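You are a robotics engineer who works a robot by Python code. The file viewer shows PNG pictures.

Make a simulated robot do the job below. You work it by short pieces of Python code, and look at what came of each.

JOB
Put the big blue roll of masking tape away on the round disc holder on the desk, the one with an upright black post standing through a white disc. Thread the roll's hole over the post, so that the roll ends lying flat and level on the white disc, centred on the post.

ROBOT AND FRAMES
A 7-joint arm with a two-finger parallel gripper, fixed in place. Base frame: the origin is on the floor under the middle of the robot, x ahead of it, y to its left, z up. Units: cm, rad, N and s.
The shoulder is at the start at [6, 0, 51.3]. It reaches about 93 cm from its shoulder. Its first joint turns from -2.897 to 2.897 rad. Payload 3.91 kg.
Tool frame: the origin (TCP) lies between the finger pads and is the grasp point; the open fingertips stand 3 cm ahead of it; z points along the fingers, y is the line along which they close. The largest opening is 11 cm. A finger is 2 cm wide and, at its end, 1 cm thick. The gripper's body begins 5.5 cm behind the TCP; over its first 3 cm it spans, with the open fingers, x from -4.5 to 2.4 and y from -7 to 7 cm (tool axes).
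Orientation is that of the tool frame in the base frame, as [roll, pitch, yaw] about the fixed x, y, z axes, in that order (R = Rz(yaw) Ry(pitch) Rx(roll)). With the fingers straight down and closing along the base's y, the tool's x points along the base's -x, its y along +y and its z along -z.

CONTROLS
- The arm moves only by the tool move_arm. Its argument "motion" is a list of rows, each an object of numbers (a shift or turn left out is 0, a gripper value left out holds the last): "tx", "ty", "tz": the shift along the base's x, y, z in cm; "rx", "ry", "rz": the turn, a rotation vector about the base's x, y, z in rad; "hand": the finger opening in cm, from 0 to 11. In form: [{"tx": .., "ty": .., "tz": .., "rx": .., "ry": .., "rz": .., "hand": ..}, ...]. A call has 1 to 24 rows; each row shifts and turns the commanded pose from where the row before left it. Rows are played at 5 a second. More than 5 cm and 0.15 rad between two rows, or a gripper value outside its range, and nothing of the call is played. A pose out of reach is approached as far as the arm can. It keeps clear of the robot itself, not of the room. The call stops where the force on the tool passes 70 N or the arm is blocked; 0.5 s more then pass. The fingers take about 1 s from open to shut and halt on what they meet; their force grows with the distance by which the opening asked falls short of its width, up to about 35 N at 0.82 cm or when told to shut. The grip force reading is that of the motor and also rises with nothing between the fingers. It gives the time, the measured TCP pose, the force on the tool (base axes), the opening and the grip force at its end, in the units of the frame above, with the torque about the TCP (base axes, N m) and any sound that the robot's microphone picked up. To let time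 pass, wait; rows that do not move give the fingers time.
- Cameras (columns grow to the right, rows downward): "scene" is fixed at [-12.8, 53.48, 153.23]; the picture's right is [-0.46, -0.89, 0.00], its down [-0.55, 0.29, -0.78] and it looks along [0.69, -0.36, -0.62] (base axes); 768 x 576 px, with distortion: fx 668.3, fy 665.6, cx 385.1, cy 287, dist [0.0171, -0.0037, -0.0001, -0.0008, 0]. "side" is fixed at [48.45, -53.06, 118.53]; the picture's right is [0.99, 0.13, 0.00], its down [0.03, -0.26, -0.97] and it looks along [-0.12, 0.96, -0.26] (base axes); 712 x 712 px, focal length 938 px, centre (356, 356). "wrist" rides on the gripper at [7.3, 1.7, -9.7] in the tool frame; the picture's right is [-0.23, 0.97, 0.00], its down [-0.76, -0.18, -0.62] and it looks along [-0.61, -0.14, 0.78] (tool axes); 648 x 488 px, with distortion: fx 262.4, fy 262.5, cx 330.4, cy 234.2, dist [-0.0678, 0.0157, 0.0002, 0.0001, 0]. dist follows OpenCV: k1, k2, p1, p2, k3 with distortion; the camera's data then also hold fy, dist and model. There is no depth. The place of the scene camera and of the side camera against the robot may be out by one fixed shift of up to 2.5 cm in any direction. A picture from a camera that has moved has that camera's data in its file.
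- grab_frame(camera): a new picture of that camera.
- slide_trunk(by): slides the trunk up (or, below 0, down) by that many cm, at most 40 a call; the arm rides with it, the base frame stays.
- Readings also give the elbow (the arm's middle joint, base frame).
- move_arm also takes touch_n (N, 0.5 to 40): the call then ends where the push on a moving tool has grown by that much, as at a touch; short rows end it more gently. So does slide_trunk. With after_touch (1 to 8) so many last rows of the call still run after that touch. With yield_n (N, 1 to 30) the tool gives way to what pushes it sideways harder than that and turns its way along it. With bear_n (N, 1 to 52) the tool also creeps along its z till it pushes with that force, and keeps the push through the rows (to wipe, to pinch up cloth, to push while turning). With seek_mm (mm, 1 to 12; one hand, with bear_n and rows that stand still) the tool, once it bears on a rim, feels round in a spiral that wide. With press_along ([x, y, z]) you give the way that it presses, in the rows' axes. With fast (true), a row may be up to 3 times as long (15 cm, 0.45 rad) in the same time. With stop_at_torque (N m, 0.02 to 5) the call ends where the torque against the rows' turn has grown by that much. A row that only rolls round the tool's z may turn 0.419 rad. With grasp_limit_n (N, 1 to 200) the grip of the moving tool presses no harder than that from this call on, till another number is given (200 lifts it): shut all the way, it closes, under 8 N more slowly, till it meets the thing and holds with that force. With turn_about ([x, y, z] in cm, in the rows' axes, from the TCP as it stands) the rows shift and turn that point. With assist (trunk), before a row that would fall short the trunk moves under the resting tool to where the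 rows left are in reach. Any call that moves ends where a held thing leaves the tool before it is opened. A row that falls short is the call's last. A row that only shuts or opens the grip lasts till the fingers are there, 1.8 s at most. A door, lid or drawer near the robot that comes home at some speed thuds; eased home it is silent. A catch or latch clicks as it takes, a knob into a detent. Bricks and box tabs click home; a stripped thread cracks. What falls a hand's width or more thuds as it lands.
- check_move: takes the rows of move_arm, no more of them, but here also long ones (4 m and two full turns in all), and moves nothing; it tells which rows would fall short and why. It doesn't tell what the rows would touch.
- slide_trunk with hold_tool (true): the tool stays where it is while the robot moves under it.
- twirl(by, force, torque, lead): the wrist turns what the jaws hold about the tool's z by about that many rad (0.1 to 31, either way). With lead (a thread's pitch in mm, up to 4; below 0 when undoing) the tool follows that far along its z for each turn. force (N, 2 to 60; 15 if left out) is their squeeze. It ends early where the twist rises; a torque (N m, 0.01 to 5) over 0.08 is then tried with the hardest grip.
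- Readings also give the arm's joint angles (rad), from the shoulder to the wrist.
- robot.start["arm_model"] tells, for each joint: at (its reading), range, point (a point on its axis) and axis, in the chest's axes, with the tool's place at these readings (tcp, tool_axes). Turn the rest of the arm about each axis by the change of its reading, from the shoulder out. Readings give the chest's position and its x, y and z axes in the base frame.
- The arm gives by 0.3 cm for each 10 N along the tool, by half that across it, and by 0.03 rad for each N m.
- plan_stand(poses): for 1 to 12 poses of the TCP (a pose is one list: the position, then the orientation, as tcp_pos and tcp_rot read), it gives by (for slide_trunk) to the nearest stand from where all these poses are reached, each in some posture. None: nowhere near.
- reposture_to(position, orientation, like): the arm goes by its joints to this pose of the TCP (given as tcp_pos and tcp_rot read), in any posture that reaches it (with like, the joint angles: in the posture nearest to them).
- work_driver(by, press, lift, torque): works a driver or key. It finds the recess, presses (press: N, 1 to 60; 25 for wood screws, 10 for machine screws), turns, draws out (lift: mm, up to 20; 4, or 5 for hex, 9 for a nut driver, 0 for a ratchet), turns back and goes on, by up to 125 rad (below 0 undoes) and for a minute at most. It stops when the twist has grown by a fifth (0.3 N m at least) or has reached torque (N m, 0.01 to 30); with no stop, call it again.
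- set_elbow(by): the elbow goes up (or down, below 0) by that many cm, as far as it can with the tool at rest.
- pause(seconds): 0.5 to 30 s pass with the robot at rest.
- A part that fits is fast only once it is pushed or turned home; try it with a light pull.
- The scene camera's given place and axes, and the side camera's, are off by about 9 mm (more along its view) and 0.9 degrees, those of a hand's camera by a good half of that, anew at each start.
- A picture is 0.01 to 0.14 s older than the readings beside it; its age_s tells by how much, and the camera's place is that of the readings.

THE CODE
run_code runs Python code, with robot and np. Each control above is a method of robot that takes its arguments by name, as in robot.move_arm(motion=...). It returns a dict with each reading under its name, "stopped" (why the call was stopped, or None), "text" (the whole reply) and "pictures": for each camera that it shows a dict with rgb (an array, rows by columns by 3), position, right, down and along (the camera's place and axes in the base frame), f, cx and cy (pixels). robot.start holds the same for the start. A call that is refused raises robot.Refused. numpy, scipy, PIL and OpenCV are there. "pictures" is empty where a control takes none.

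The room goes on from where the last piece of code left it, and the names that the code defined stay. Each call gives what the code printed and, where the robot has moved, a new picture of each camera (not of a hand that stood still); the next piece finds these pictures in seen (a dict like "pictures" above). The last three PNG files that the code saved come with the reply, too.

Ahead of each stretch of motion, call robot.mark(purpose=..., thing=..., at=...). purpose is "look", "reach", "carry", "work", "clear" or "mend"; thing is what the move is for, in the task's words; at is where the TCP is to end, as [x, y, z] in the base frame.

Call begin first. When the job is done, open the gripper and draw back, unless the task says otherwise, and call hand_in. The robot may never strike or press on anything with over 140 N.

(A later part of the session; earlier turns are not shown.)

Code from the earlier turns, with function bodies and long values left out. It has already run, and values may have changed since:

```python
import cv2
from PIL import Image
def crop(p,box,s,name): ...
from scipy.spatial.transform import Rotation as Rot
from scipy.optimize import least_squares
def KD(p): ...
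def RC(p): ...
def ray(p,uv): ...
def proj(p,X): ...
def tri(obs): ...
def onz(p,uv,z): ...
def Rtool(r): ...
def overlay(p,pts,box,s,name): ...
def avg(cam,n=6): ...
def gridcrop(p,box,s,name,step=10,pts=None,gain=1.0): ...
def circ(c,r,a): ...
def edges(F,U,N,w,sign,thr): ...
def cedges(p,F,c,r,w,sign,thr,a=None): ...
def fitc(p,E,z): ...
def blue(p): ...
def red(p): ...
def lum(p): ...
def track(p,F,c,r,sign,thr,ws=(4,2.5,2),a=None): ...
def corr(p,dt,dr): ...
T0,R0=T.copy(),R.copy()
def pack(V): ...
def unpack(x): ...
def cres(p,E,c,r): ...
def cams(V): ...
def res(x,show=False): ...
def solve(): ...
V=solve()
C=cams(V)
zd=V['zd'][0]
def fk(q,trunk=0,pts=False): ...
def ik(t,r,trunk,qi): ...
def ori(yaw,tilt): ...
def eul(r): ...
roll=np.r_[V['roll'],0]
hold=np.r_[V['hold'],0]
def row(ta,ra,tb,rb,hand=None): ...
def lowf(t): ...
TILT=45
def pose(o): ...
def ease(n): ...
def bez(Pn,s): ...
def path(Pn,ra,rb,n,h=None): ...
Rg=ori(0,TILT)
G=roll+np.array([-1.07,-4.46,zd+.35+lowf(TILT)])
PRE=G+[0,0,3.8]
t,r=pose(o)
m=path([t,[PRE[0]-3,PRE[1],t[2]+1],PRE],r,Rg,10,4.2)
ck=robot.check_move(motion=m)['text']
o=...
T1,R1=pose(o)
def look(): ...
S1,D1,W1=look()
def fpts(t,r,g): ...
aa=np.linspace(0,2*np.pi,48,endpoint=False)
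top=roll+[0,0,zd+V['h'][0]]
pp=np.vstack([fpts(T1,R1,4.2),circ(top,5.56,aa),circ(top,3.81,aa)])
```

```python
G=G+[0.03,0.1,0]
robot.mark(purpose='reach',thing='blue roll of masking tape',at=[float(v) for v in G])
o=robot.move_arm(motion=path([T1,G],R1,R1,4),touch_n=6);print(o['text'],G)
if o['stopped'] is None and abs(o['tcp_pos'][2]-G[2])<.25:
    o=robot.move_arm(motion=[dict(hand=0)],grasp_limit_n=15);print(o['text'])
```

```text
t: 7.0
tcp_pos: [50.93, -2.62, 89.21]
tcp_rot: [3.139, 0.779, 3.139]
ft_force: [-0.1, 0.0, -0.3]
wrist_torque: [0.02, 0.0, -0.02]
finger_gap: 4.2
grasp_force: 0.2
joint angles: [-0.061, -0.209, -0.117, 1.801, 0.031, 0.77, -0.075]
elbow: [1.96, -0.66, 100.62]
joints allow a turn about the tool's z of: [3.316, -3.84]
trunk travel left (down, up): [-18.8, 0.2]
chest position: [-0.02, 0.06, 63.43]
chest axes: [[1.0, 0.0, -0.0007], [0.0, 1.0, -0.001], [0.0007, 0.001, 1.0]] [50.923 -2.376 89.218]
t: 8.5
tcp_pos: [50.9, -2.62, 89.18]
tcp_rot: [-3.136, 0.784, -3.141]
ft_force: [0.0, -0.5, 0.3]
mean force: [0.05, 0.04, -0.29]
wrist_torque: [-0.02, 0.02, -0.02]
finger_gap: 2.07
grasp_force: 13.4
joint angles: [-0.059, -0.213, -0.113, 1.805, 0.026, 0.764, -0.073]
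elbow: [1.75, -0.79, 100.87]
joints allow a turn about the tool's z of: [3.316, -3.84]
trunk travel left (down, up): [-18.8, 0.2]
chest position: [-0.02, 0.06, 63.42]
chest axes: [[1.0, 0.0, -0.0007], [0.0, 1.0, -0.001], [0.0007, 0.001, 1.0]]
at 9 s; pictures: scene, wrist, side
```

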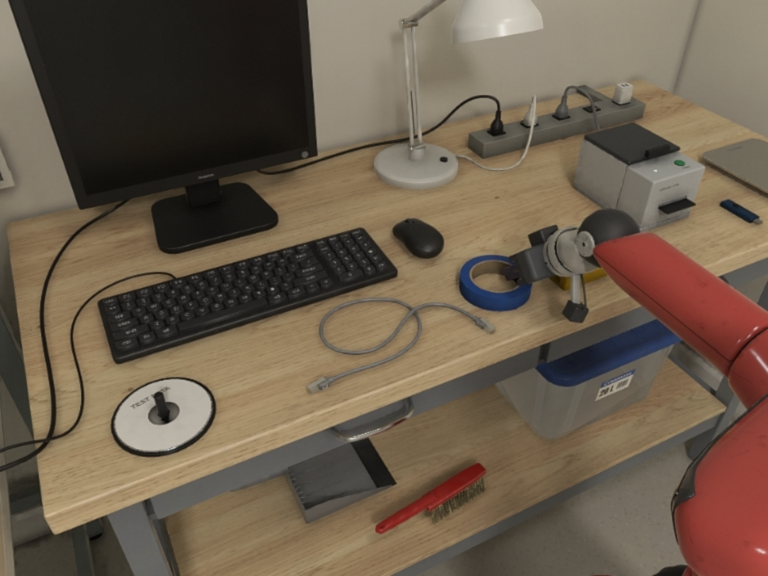

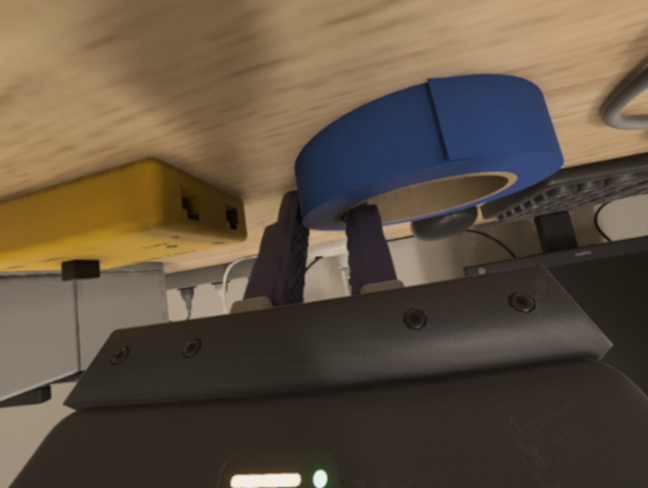

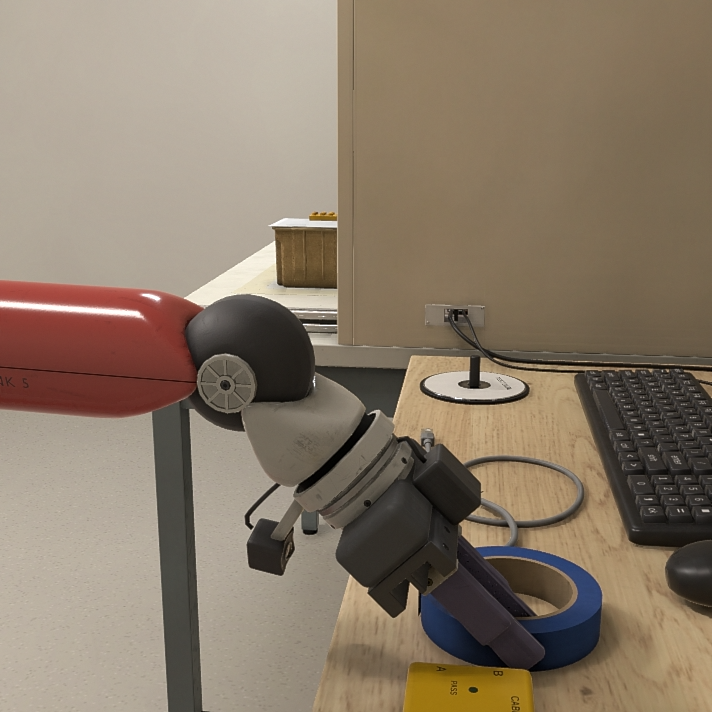

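```python
T2,R2=pose(o);S2,D2,W2=look()
top=roll+[0,0,zd+V['h'][0]]
for nm,p,p0,a in(('S',S2,C['S'],np.radians(np.linspace(-10,200,60))),('D',D2,C['D'],np.radians(np.linspace(-70,110,60)))):
    for pp_ in(p0,p):
        E=cedges(pp_,red(pp_),top,4.1,3,-1,8,a);Q=onz(pp_,E,top[2])[:,:2]
        s=least_squares(lambda x:np.linalg.norm(Q-x,axis=1)-4.11,top[:2],loss='soft_l1',f_scale=.04);print(nm,s.x,len(E),s.fun.std())
robot.mark(purpose='carry',thing='blue roll of masking tape',at=[51.1,49.5,89.7])
o=robot.move_arm(motion=path([T2,T2+[0,0,3],T2+[0,1.0,5.4]],R2,R2,5));print(o['text'])
T3,R3=pose(o);S3,D3,W3=look()
def bm(p): f=p['rgb'].astype(float);return ((f[...,2]>f[...,0]*1.35+3)&(f[...,1]>f[...,0])).astype(np.uint8)
def cmpw(a,b,name):
    im=cv2.resize(b['rgb'][40:280,260:600],None,fx=3,fy=3,interpolation=cv2.INTER_CUBIC)
    cs,_=cv2.findContours(cv2.resize(bm(a)[40:280,260:600],None,fx=3,fy=3,interpolation=cv2.INTER_NEAREST),cv2.RETR_LIST,cv2.CHAIN_APPROX_NONE)
    cv2.drawContours(im,cs,-1,(0,255,0),1);Image.fromarray(im).save(name)
cmpw(W2,W3,'a.png')
```

```text
S [51.96   2.034] 60 0.02746305423370782
S [51.946  2.05 ] 60 0.032066726469144234
D [51.959  1.991] 60 0.012640398460166145
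D [51.937  2.046] 60 0.014359324892875574
t: 10.0
tcp_pos: [50.94, -1.43, 94.53]
tcp_rot: [3.14, 0.783, 3.137]
ft_force: [-0.6, 0.2, -1.4]
wrist_torque: [-0.05, 0.02, 0.01]
finger_gap: 2.06
grasp_force: 13.2
joint angles: [-0.061, -0.192, -0.089, 1.628, 0.01, 0.92, -0.035]
elbow: [2.52, -0.61, 100.8]
joints allow a turn about the tool's z of: [3.142, -3.142]
trunk travel left (down, up): [-18.8, 0.2]
chest position: [-0.01, 0.07, 63.43]
chest axes: [[1.0, 0.0, -0.0008], [0.0, 1.0, -0.001], [0.0008, 0.001, 1.0]]
at 10 s; pictures: scene, wrist, side, a.png
```

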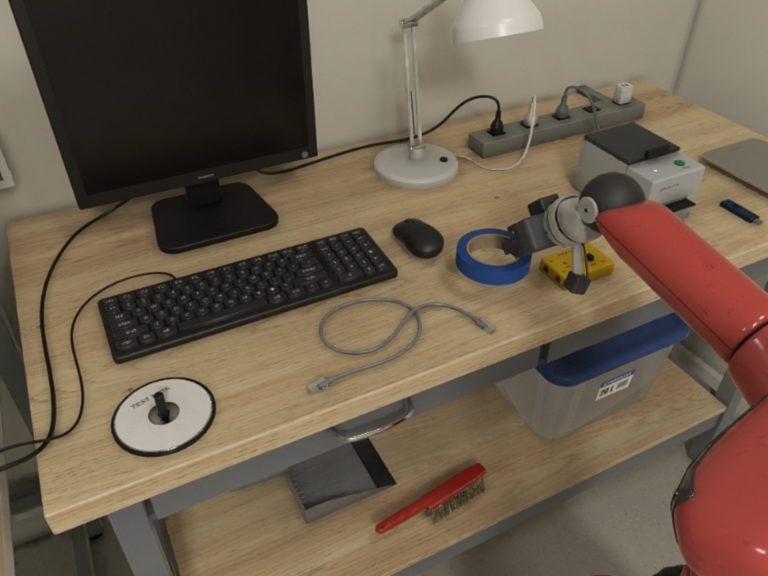

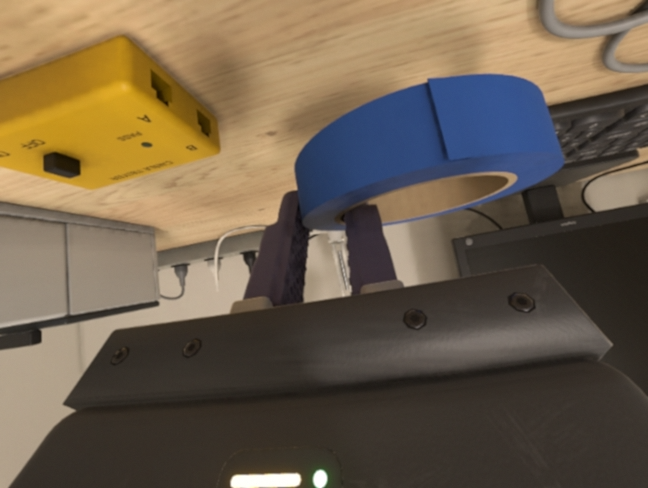

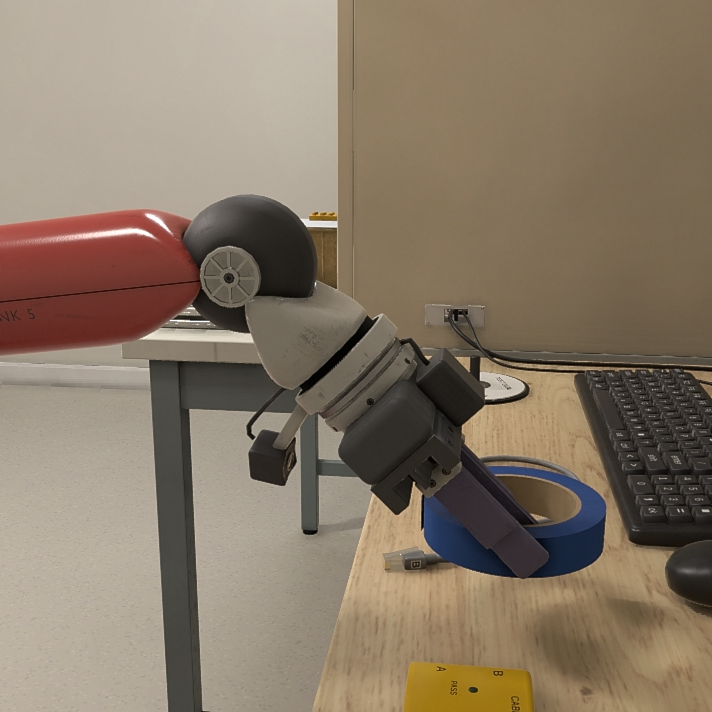

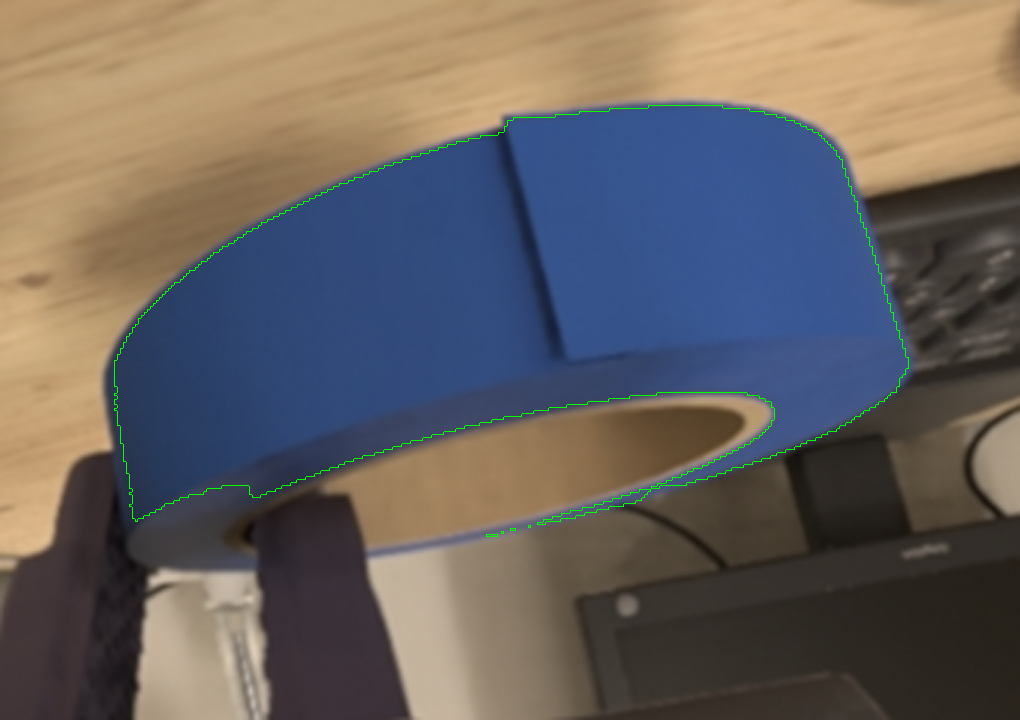

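```python
OFF=R2.T@(np.array([51.94,2.04,zd])-T2);NRM=R2.T@np.array([0,0,1.])
Rp=Rot.from_euler('z',35,degrees=True).as_matrix()@R2
zdisc=zd+V['hd'][0]
PL=hold+[0,0,zdisc]-Rp@OFF;HOV=PL+[0,0,4.8]
m=path([T3,(T3+HOV)/2+[0,0,1.5],HOV],R3,Rp,19)
ck=robot.check_move(motion=m)['text'];print(ck,PL,HOV,eul(Rp))
print(robot.check_move(motion=m+[dict(tz=-5.0)])['text'])
if 'every row' in ck:
    robot.mark(purpose='carry',thing='blue roll of masking tape',at=[float(v) for v in PL])
    o=robot.move_arm(motion=m);print(o['text'])
    T4,R4=pose(o);S4,D4,W4=look()
    c=T4+R4@(OFF+NRM*V['h'][0]);print('roll top centre',c,'normal',R4@NRM)
    pp=np.vstack([circ(c,5.56,aa),circ(c,4.1,aa),circ(hold+[0,0,zdisc],5.83,aa),circ(hold+[0,0,zdisc],1.89,aa[::3]),circ(hold+[0,0,zdisc+3.41],.55,aa[::6])])
    gridcrop(S4,(90,320,260,470),6,'a.png',20,proj(S4,pp),1.3)
    gridcrop(D4,(370,270,560,420),6,'b.png',20,proj(D4,pp),1.3)
    cmpw(W2,W4,'c.png')
```

```text
every row is in reach [51.166 49.402 89.652] [51.166 49.402 94.452] [-3.136, 0.7839999999999998, -2.5301347618019845]
every row is in reach
t: 14.7
tcp_pos: [51.14, 49.23, 94.54]
tcp_rot: [-3.139, 0.785, -2.53]
ft_force: [-0.2, -0.2, -0.6]
wrist_torque: [-0.03, -0.04, 0.0]
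finger_gap: 2.06
grasp_force: 13.0
joint angles: [-0.679, 0.504, 0.447, 0.768, -0.518, 1.171, 0.401]
elbow: [21.35, 14.31, 94.6]
joints allow a turn about the tool's z of: [2.793, -3.491]
trunk travel left (down, up): [-18.8, 0.2]
chest position: [0.15, 0.25, 63.33]
chest axes: [[1.0, 0.0, -0.0018], [0.0, 1.0, -0.0035], [0.0018, 0.0035, 1.0]]
roll top centre [49.309 53.641 93.887] normal [ 0.    -0.002  1.   ]
at 15 s; pictures: scene, wrist, side, a.png, b.png, c.png
```

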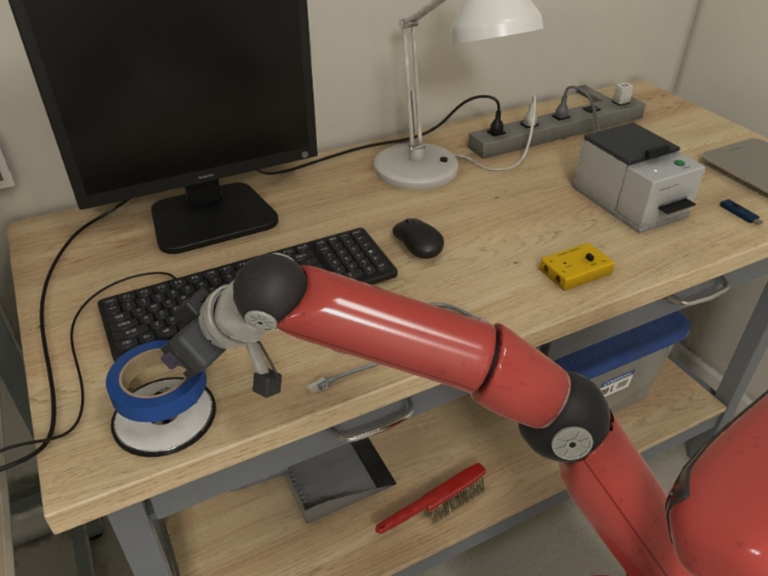

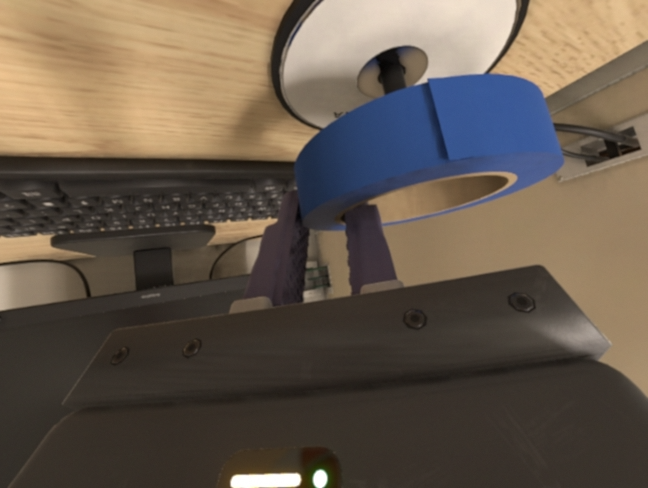

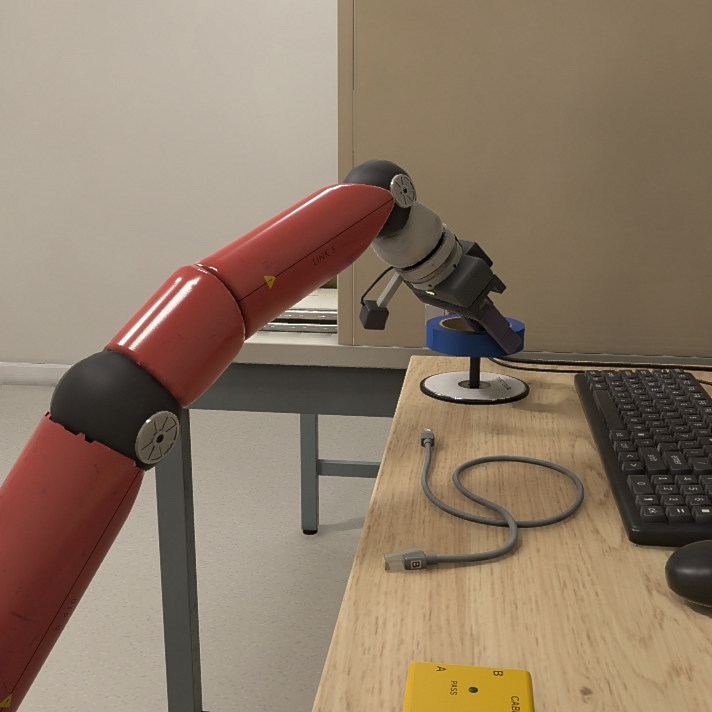

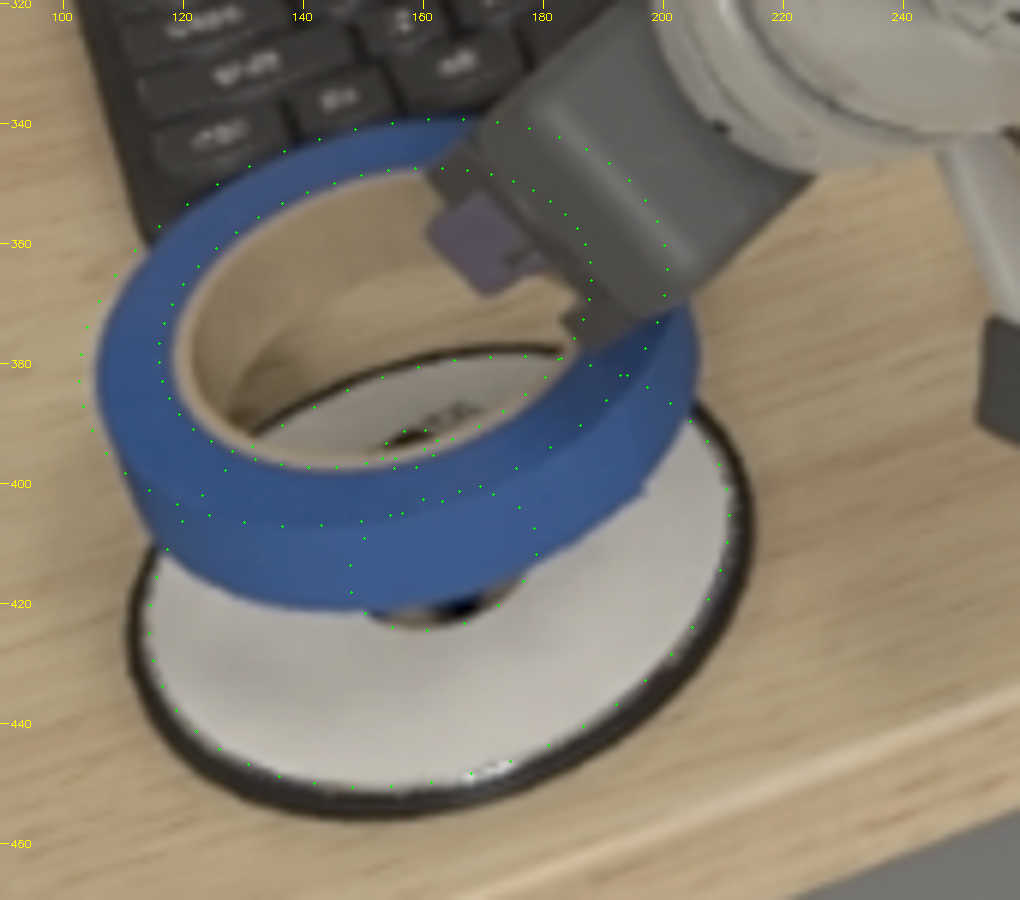

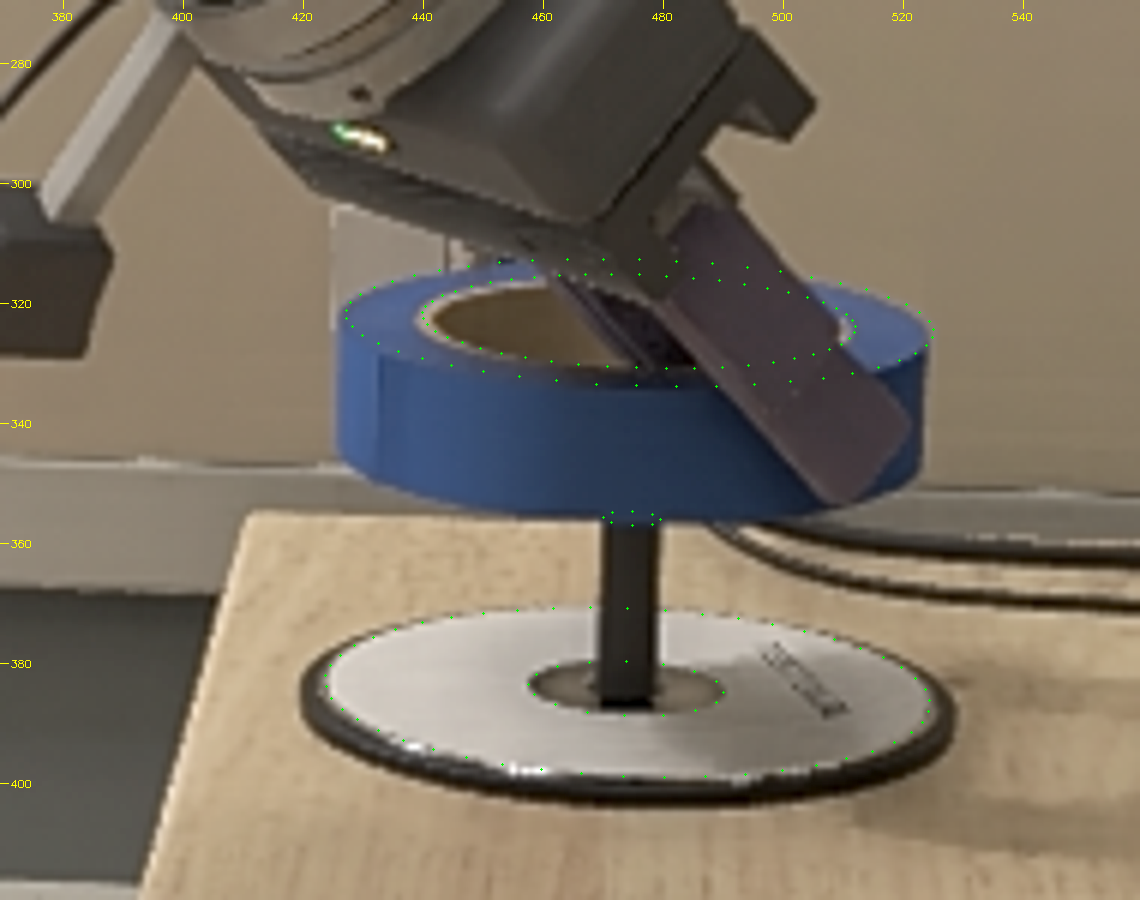

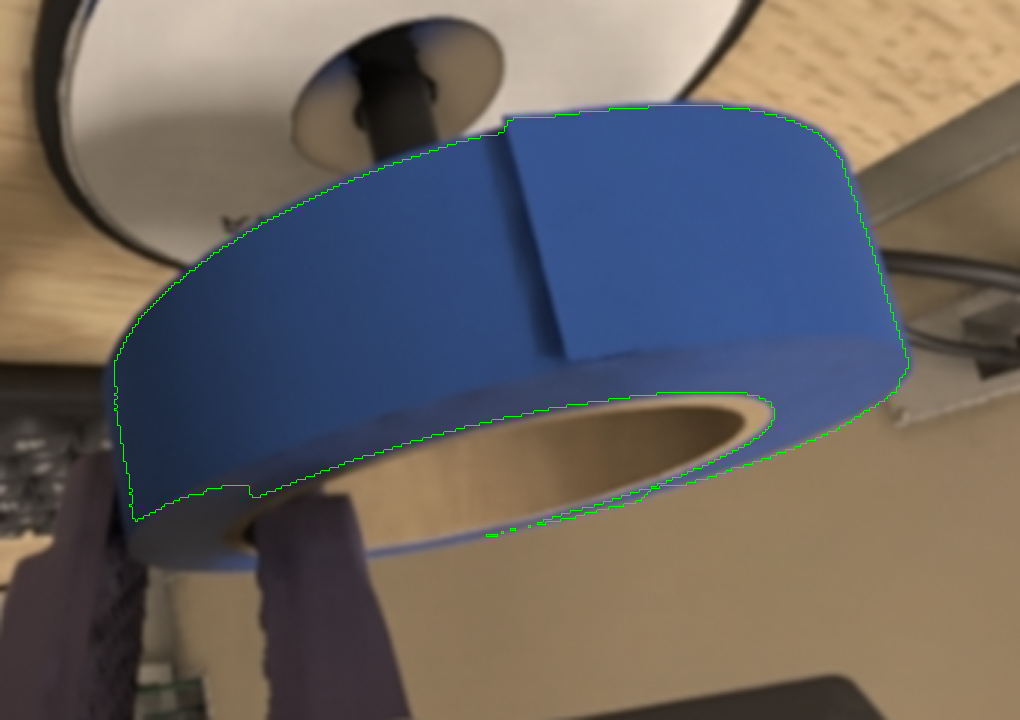

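```python
def fitroll(Sp,Dp,c,aS,aD,rc=4.1):
    c=np.array(c,float)
    for w in(3.5,2,1.5):
        E1=cedges(Sp,red(Sp),c,rc,w,-1,8,np.radians(aS))
        E2=cedges(Dp,red(Dp),c-[0,0,V['h'][0]],V['ro'][0],w,1,8,np.radians(aD))
        s=least_squares(lambda x:np.r_[cres(Sp,E1,x,rc)-V['bias'][0],cres(Dp,E2,x-[0,0,V['h'][0]],V['ro'][0])],c,loss='soft_l1',f_scale=.3);c=s.x
    return c,E1,E2,s.fun.std()
aS=np.linspace(5,235,60);aD=np.r_[np.linspace(188,258,25),np.linspace(322,350,8)]
c4,E1,E2,sd=fitroll(S4,D4,c+[-.1,-.3,0],aS,aD);print(c4,sd,len(E1),len(E2),'offset to post',hold[:2]-c4[:2],'gap',c4[2]-V['h'][0]-zdisc)
# cross-check with the hand camera: hub now against the roll's base seen from the pre-grasp pose
Ew=cedges(W1,red(W1),top+[-.2,-.3,0],4.1,8,-1,10);print('wrist: roll at pre-grasp',fitc(W1,Ew,top[2])[0],roll)
h0=onz(W4,(393,73),zdisc);Eh=cedges(W4,lum(W4),h0,1.89,4,1,8);print('wrist: hub',fitc(W4,Eh,zdisc)[0],len(Eh))
gridcrop(S4,(90,320,260,470),6,'a.png',20,E1,1.3)
gridcrop(D4,(370,270,560,420),6,'b.png',20,E2,1.3)
```

```text
[49.196 53.384 93.849] 0.276694292772996 58 33 offset to post [0.149 0.432] gap 4.861392116289792
wrist: roll at pre-grasp [51.702  1.621  4.154] [51.963  1.984  0.   ]
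wrist: hub [49.43  53.614  1.899] 70
at 15 s; pictures: a.png, b.png
```

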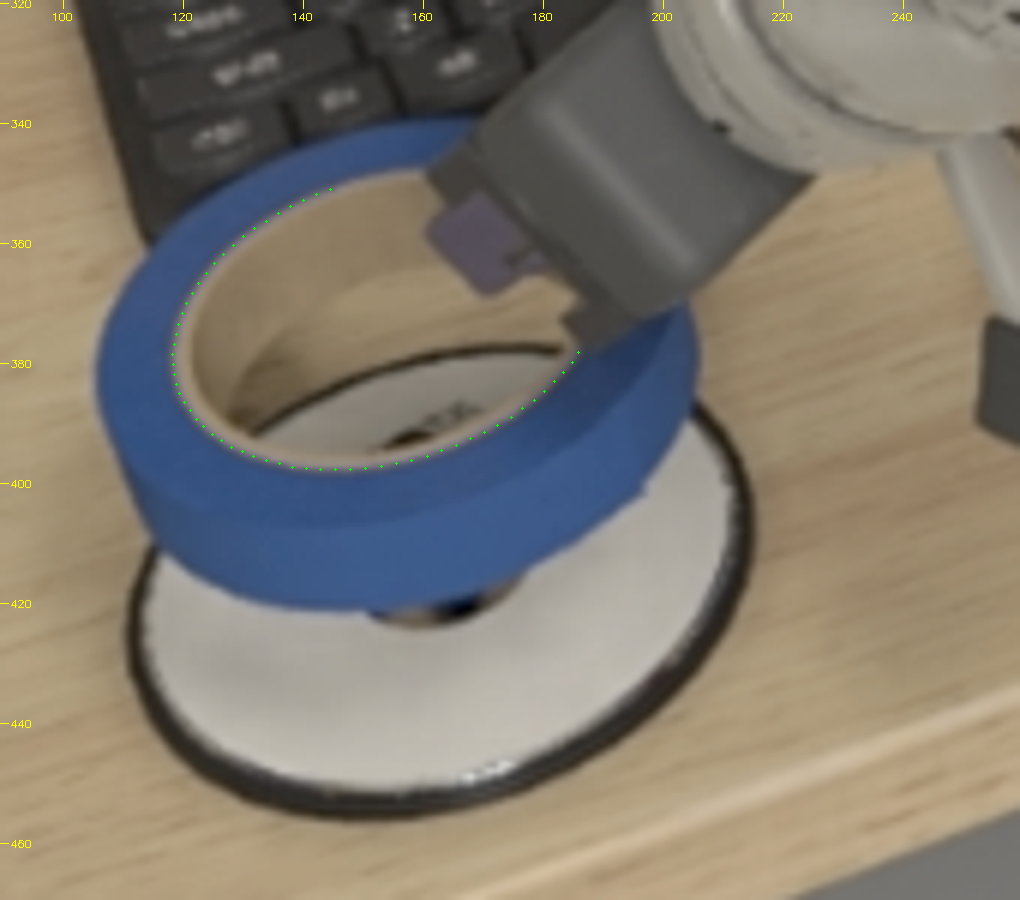

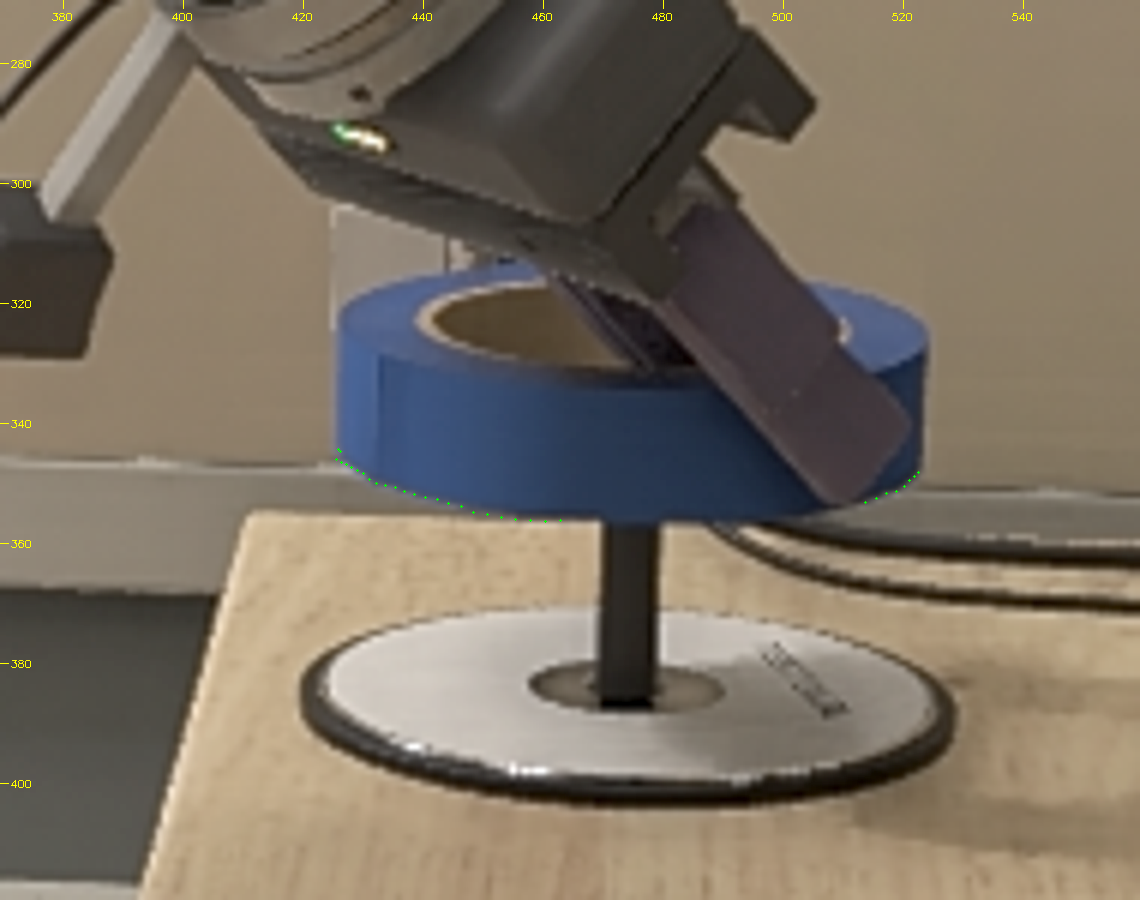

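```python
d=np.array([.13,.44,-4.4])
robot.mark(purpose='carry',thing='blue roll of masking tape',at=[float(v) for v in T4+[.13,.44,-4.86]])
o=robot.move_arm(motion=path([T4,T4+[.13,.44,-2],T4+d],R4,R4,5),touch_n=4);print(o['text'])
T5,R5=pose(o);S5,D5,W5=look()
c5,E1,E2,sd=fitroll(S5,D5,c4+T5-T4,aS,aD);print(c5,sd,len(E1),len(E2),'offset to post',hold[:2]-c5[:2],'gap',c5[2]-V['h'][0]-zdisc,'normal',R5@NRM)
k=OFF+NRM*V['h'][0];print('by kinematics',c4+(T5+R5@k)-(T4+R4@k))
gridcrop(S5,(90,320,260,470),6,'a.png',20,E1,1.3)
gridcrop(D5,(370,290,560,420),6,'b.png',20,E2,1.3)
```

```text
t: 17.0
tcp_pos: [51.3, 49.75, 90.17]
tcp_rot: [-3.139, 0.785, -2.53]
ft_force: [0.2, -0.1, -1.3]
wrist_torque: [-0.04, -0.02, -0.01]
finger_gap: 2.06
grasp_force: 13.4
joint angles: [-0.648, 0.461, 0.433, 0.974, -0.517, 1.018, 0.463]
elbow: [20.7, 13.17, 95.86]
joints allow a turn about the tool's z of: [2.793, -3.665]
trunk travel left (down, up): [-18.8, 0.2]
chest position: [0.15, 0.25, 63.33]
chest axes: [[1.0, 0.0, -0.0018], [0.0, 1.0, -0.0034], [0.0018, 0.0034, 1.0]]
[49.365 53.84  89.553] 0.1666248373104151 58 32 offset to post [-0.021 -0.024] gap 0.5658299396386894 normal [ 0.    -0.002  1.   ]
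by kinematics [49.356 53.904 89.479]
at 17 s; pictures: scene, wrist, side, a.png, b.png
```

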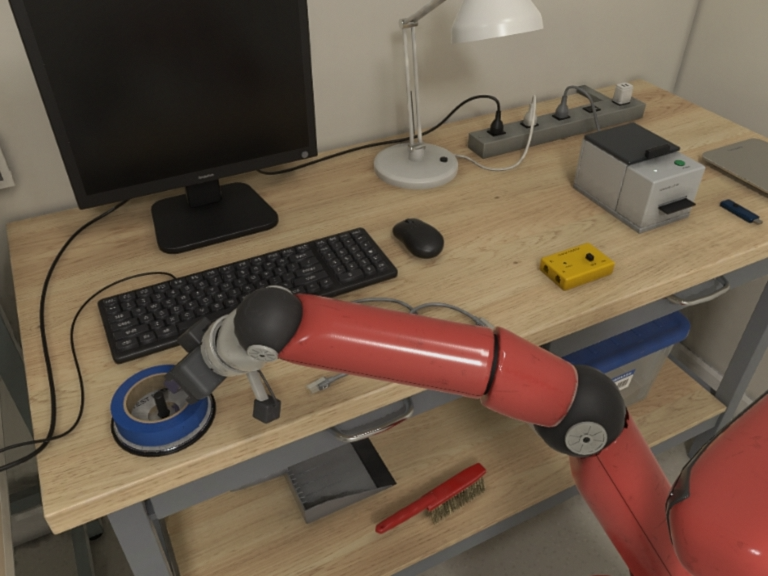

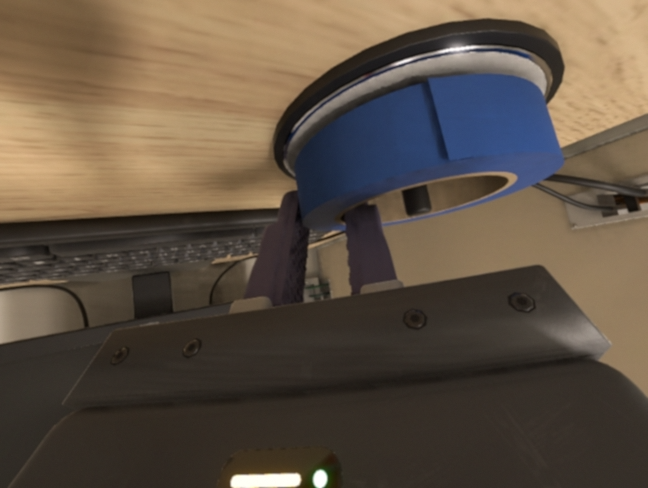

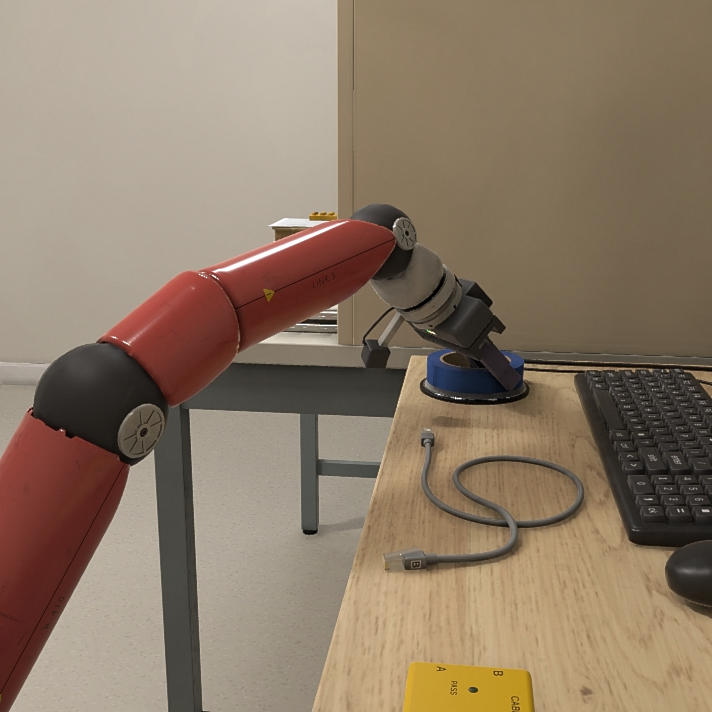

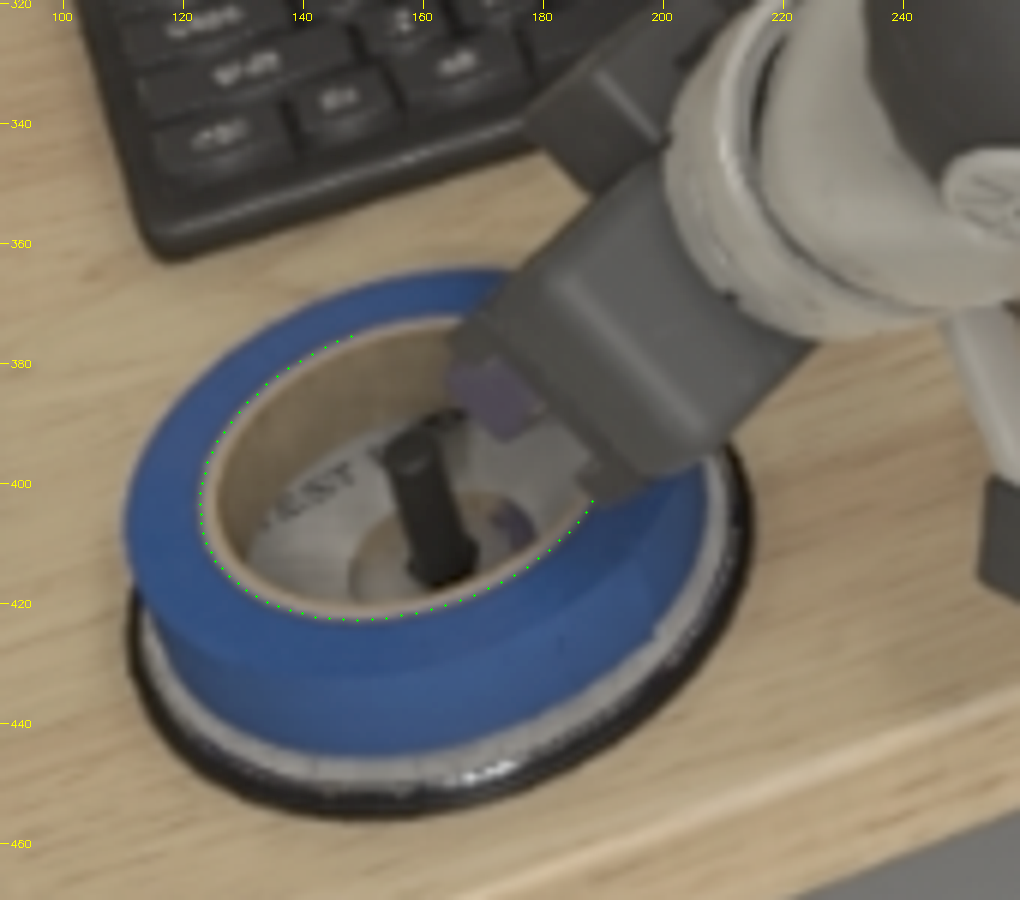

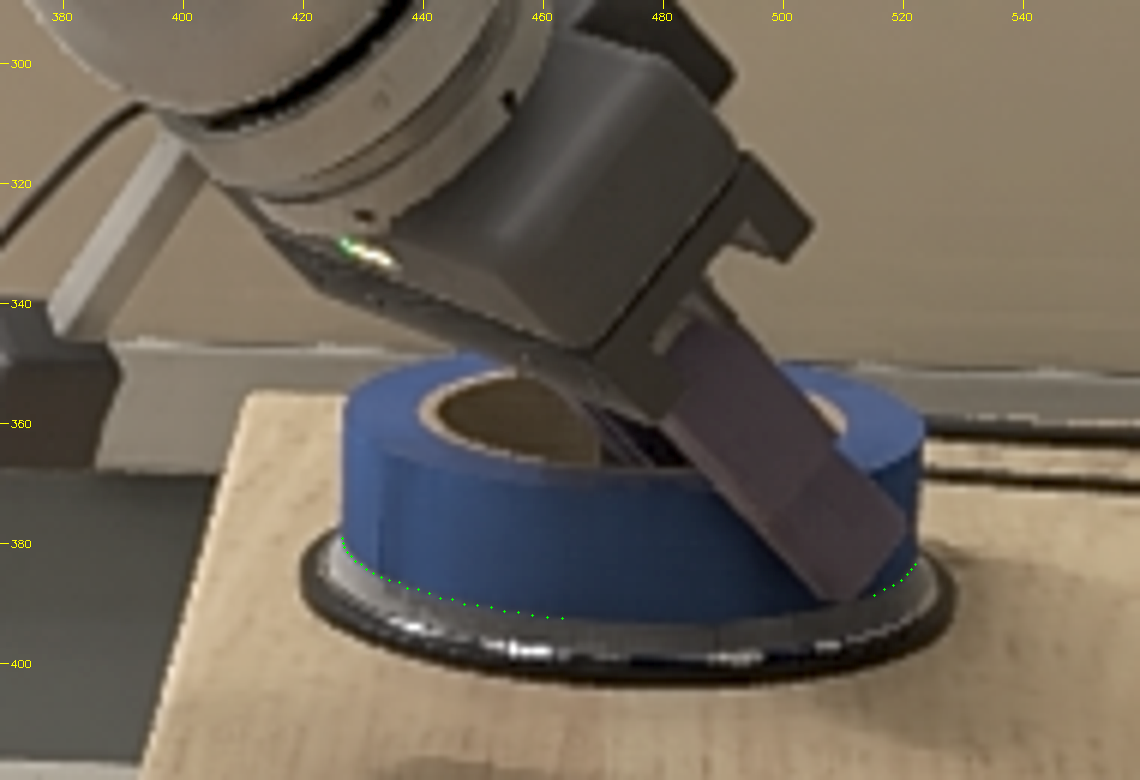

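```python
robot.mark(purpose='carry',thing='blue roll of masking tape',at=[float(v) for v in T5+[0,0,-.55]])
o=robot.move_arm(motion=[dict(tx=-.02,ty=-.04,tz=-.2),dict(tz=-.15),dict(tz=-.12),dict(tz=-.1),dict(tz=-.08),dict(tz=-.08)],touch_n=2);print(o['text'])
T6,R6=pose(o);S6,D6,W6=look()
c6,E1,E2,sd=fitroll(S6,D6,c5+T6-T5,aS,aD);print(c6,sd,len(E1),len(E2),'offset to post',hold[:2]-c6[:2],'gap',c6[2]-V['h'][0]-zdisc,'normal',R6@NRM)
gridcrop(S6,(90,320,260,470),6,'a.png',20,E1,1.3)
gridcrop(D6,(370,290,560,420),6,'b.png',20,E2,1.3)
cmpw(W2,W6,'c.png')
```

```text
t: 18.8
tcp_pos: [51.27, 49.62, 89.58]
tcp_rot: [3.141, 0.784, -2.528]
ft_force: [0.0, -0.2, 0.1]
wrist_torque: [-0.03, 0.05, 0.04]
finger_gap: 2.06
grasp_force: 13.3
joint angles: [-0.642, 0.456, 0.431, 1.0, -0.515, 0.998, 0.468]
elbow: [20.8, 12.97, 95.57]
joints allow a turn about the tool's z of: [2.793, -3.665]
trunk travel left (down, up): [-18.9, 0.1]
chest position: [0.14, 0.24, 63.33]
chest axes: [[1.0, 0.0, -0.0016], [0.0, 1.0, -0.0032], [0.0016, 0.0032, 1.0]]
stopped in row 6: the force on the tool changed by as much as was asked; the commanded pose now lies on the row's line, as far along as the tool got
[49.377 53.773 89.016] 0.19524446908141496 58 33 offset to post [-0.033  0.043] gap 0.028771282669623588 normal [ 0.003 -0.004  1.   ]
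at 19 s; pictures: scene, wrist, side, a.png, b.png, c.png
```

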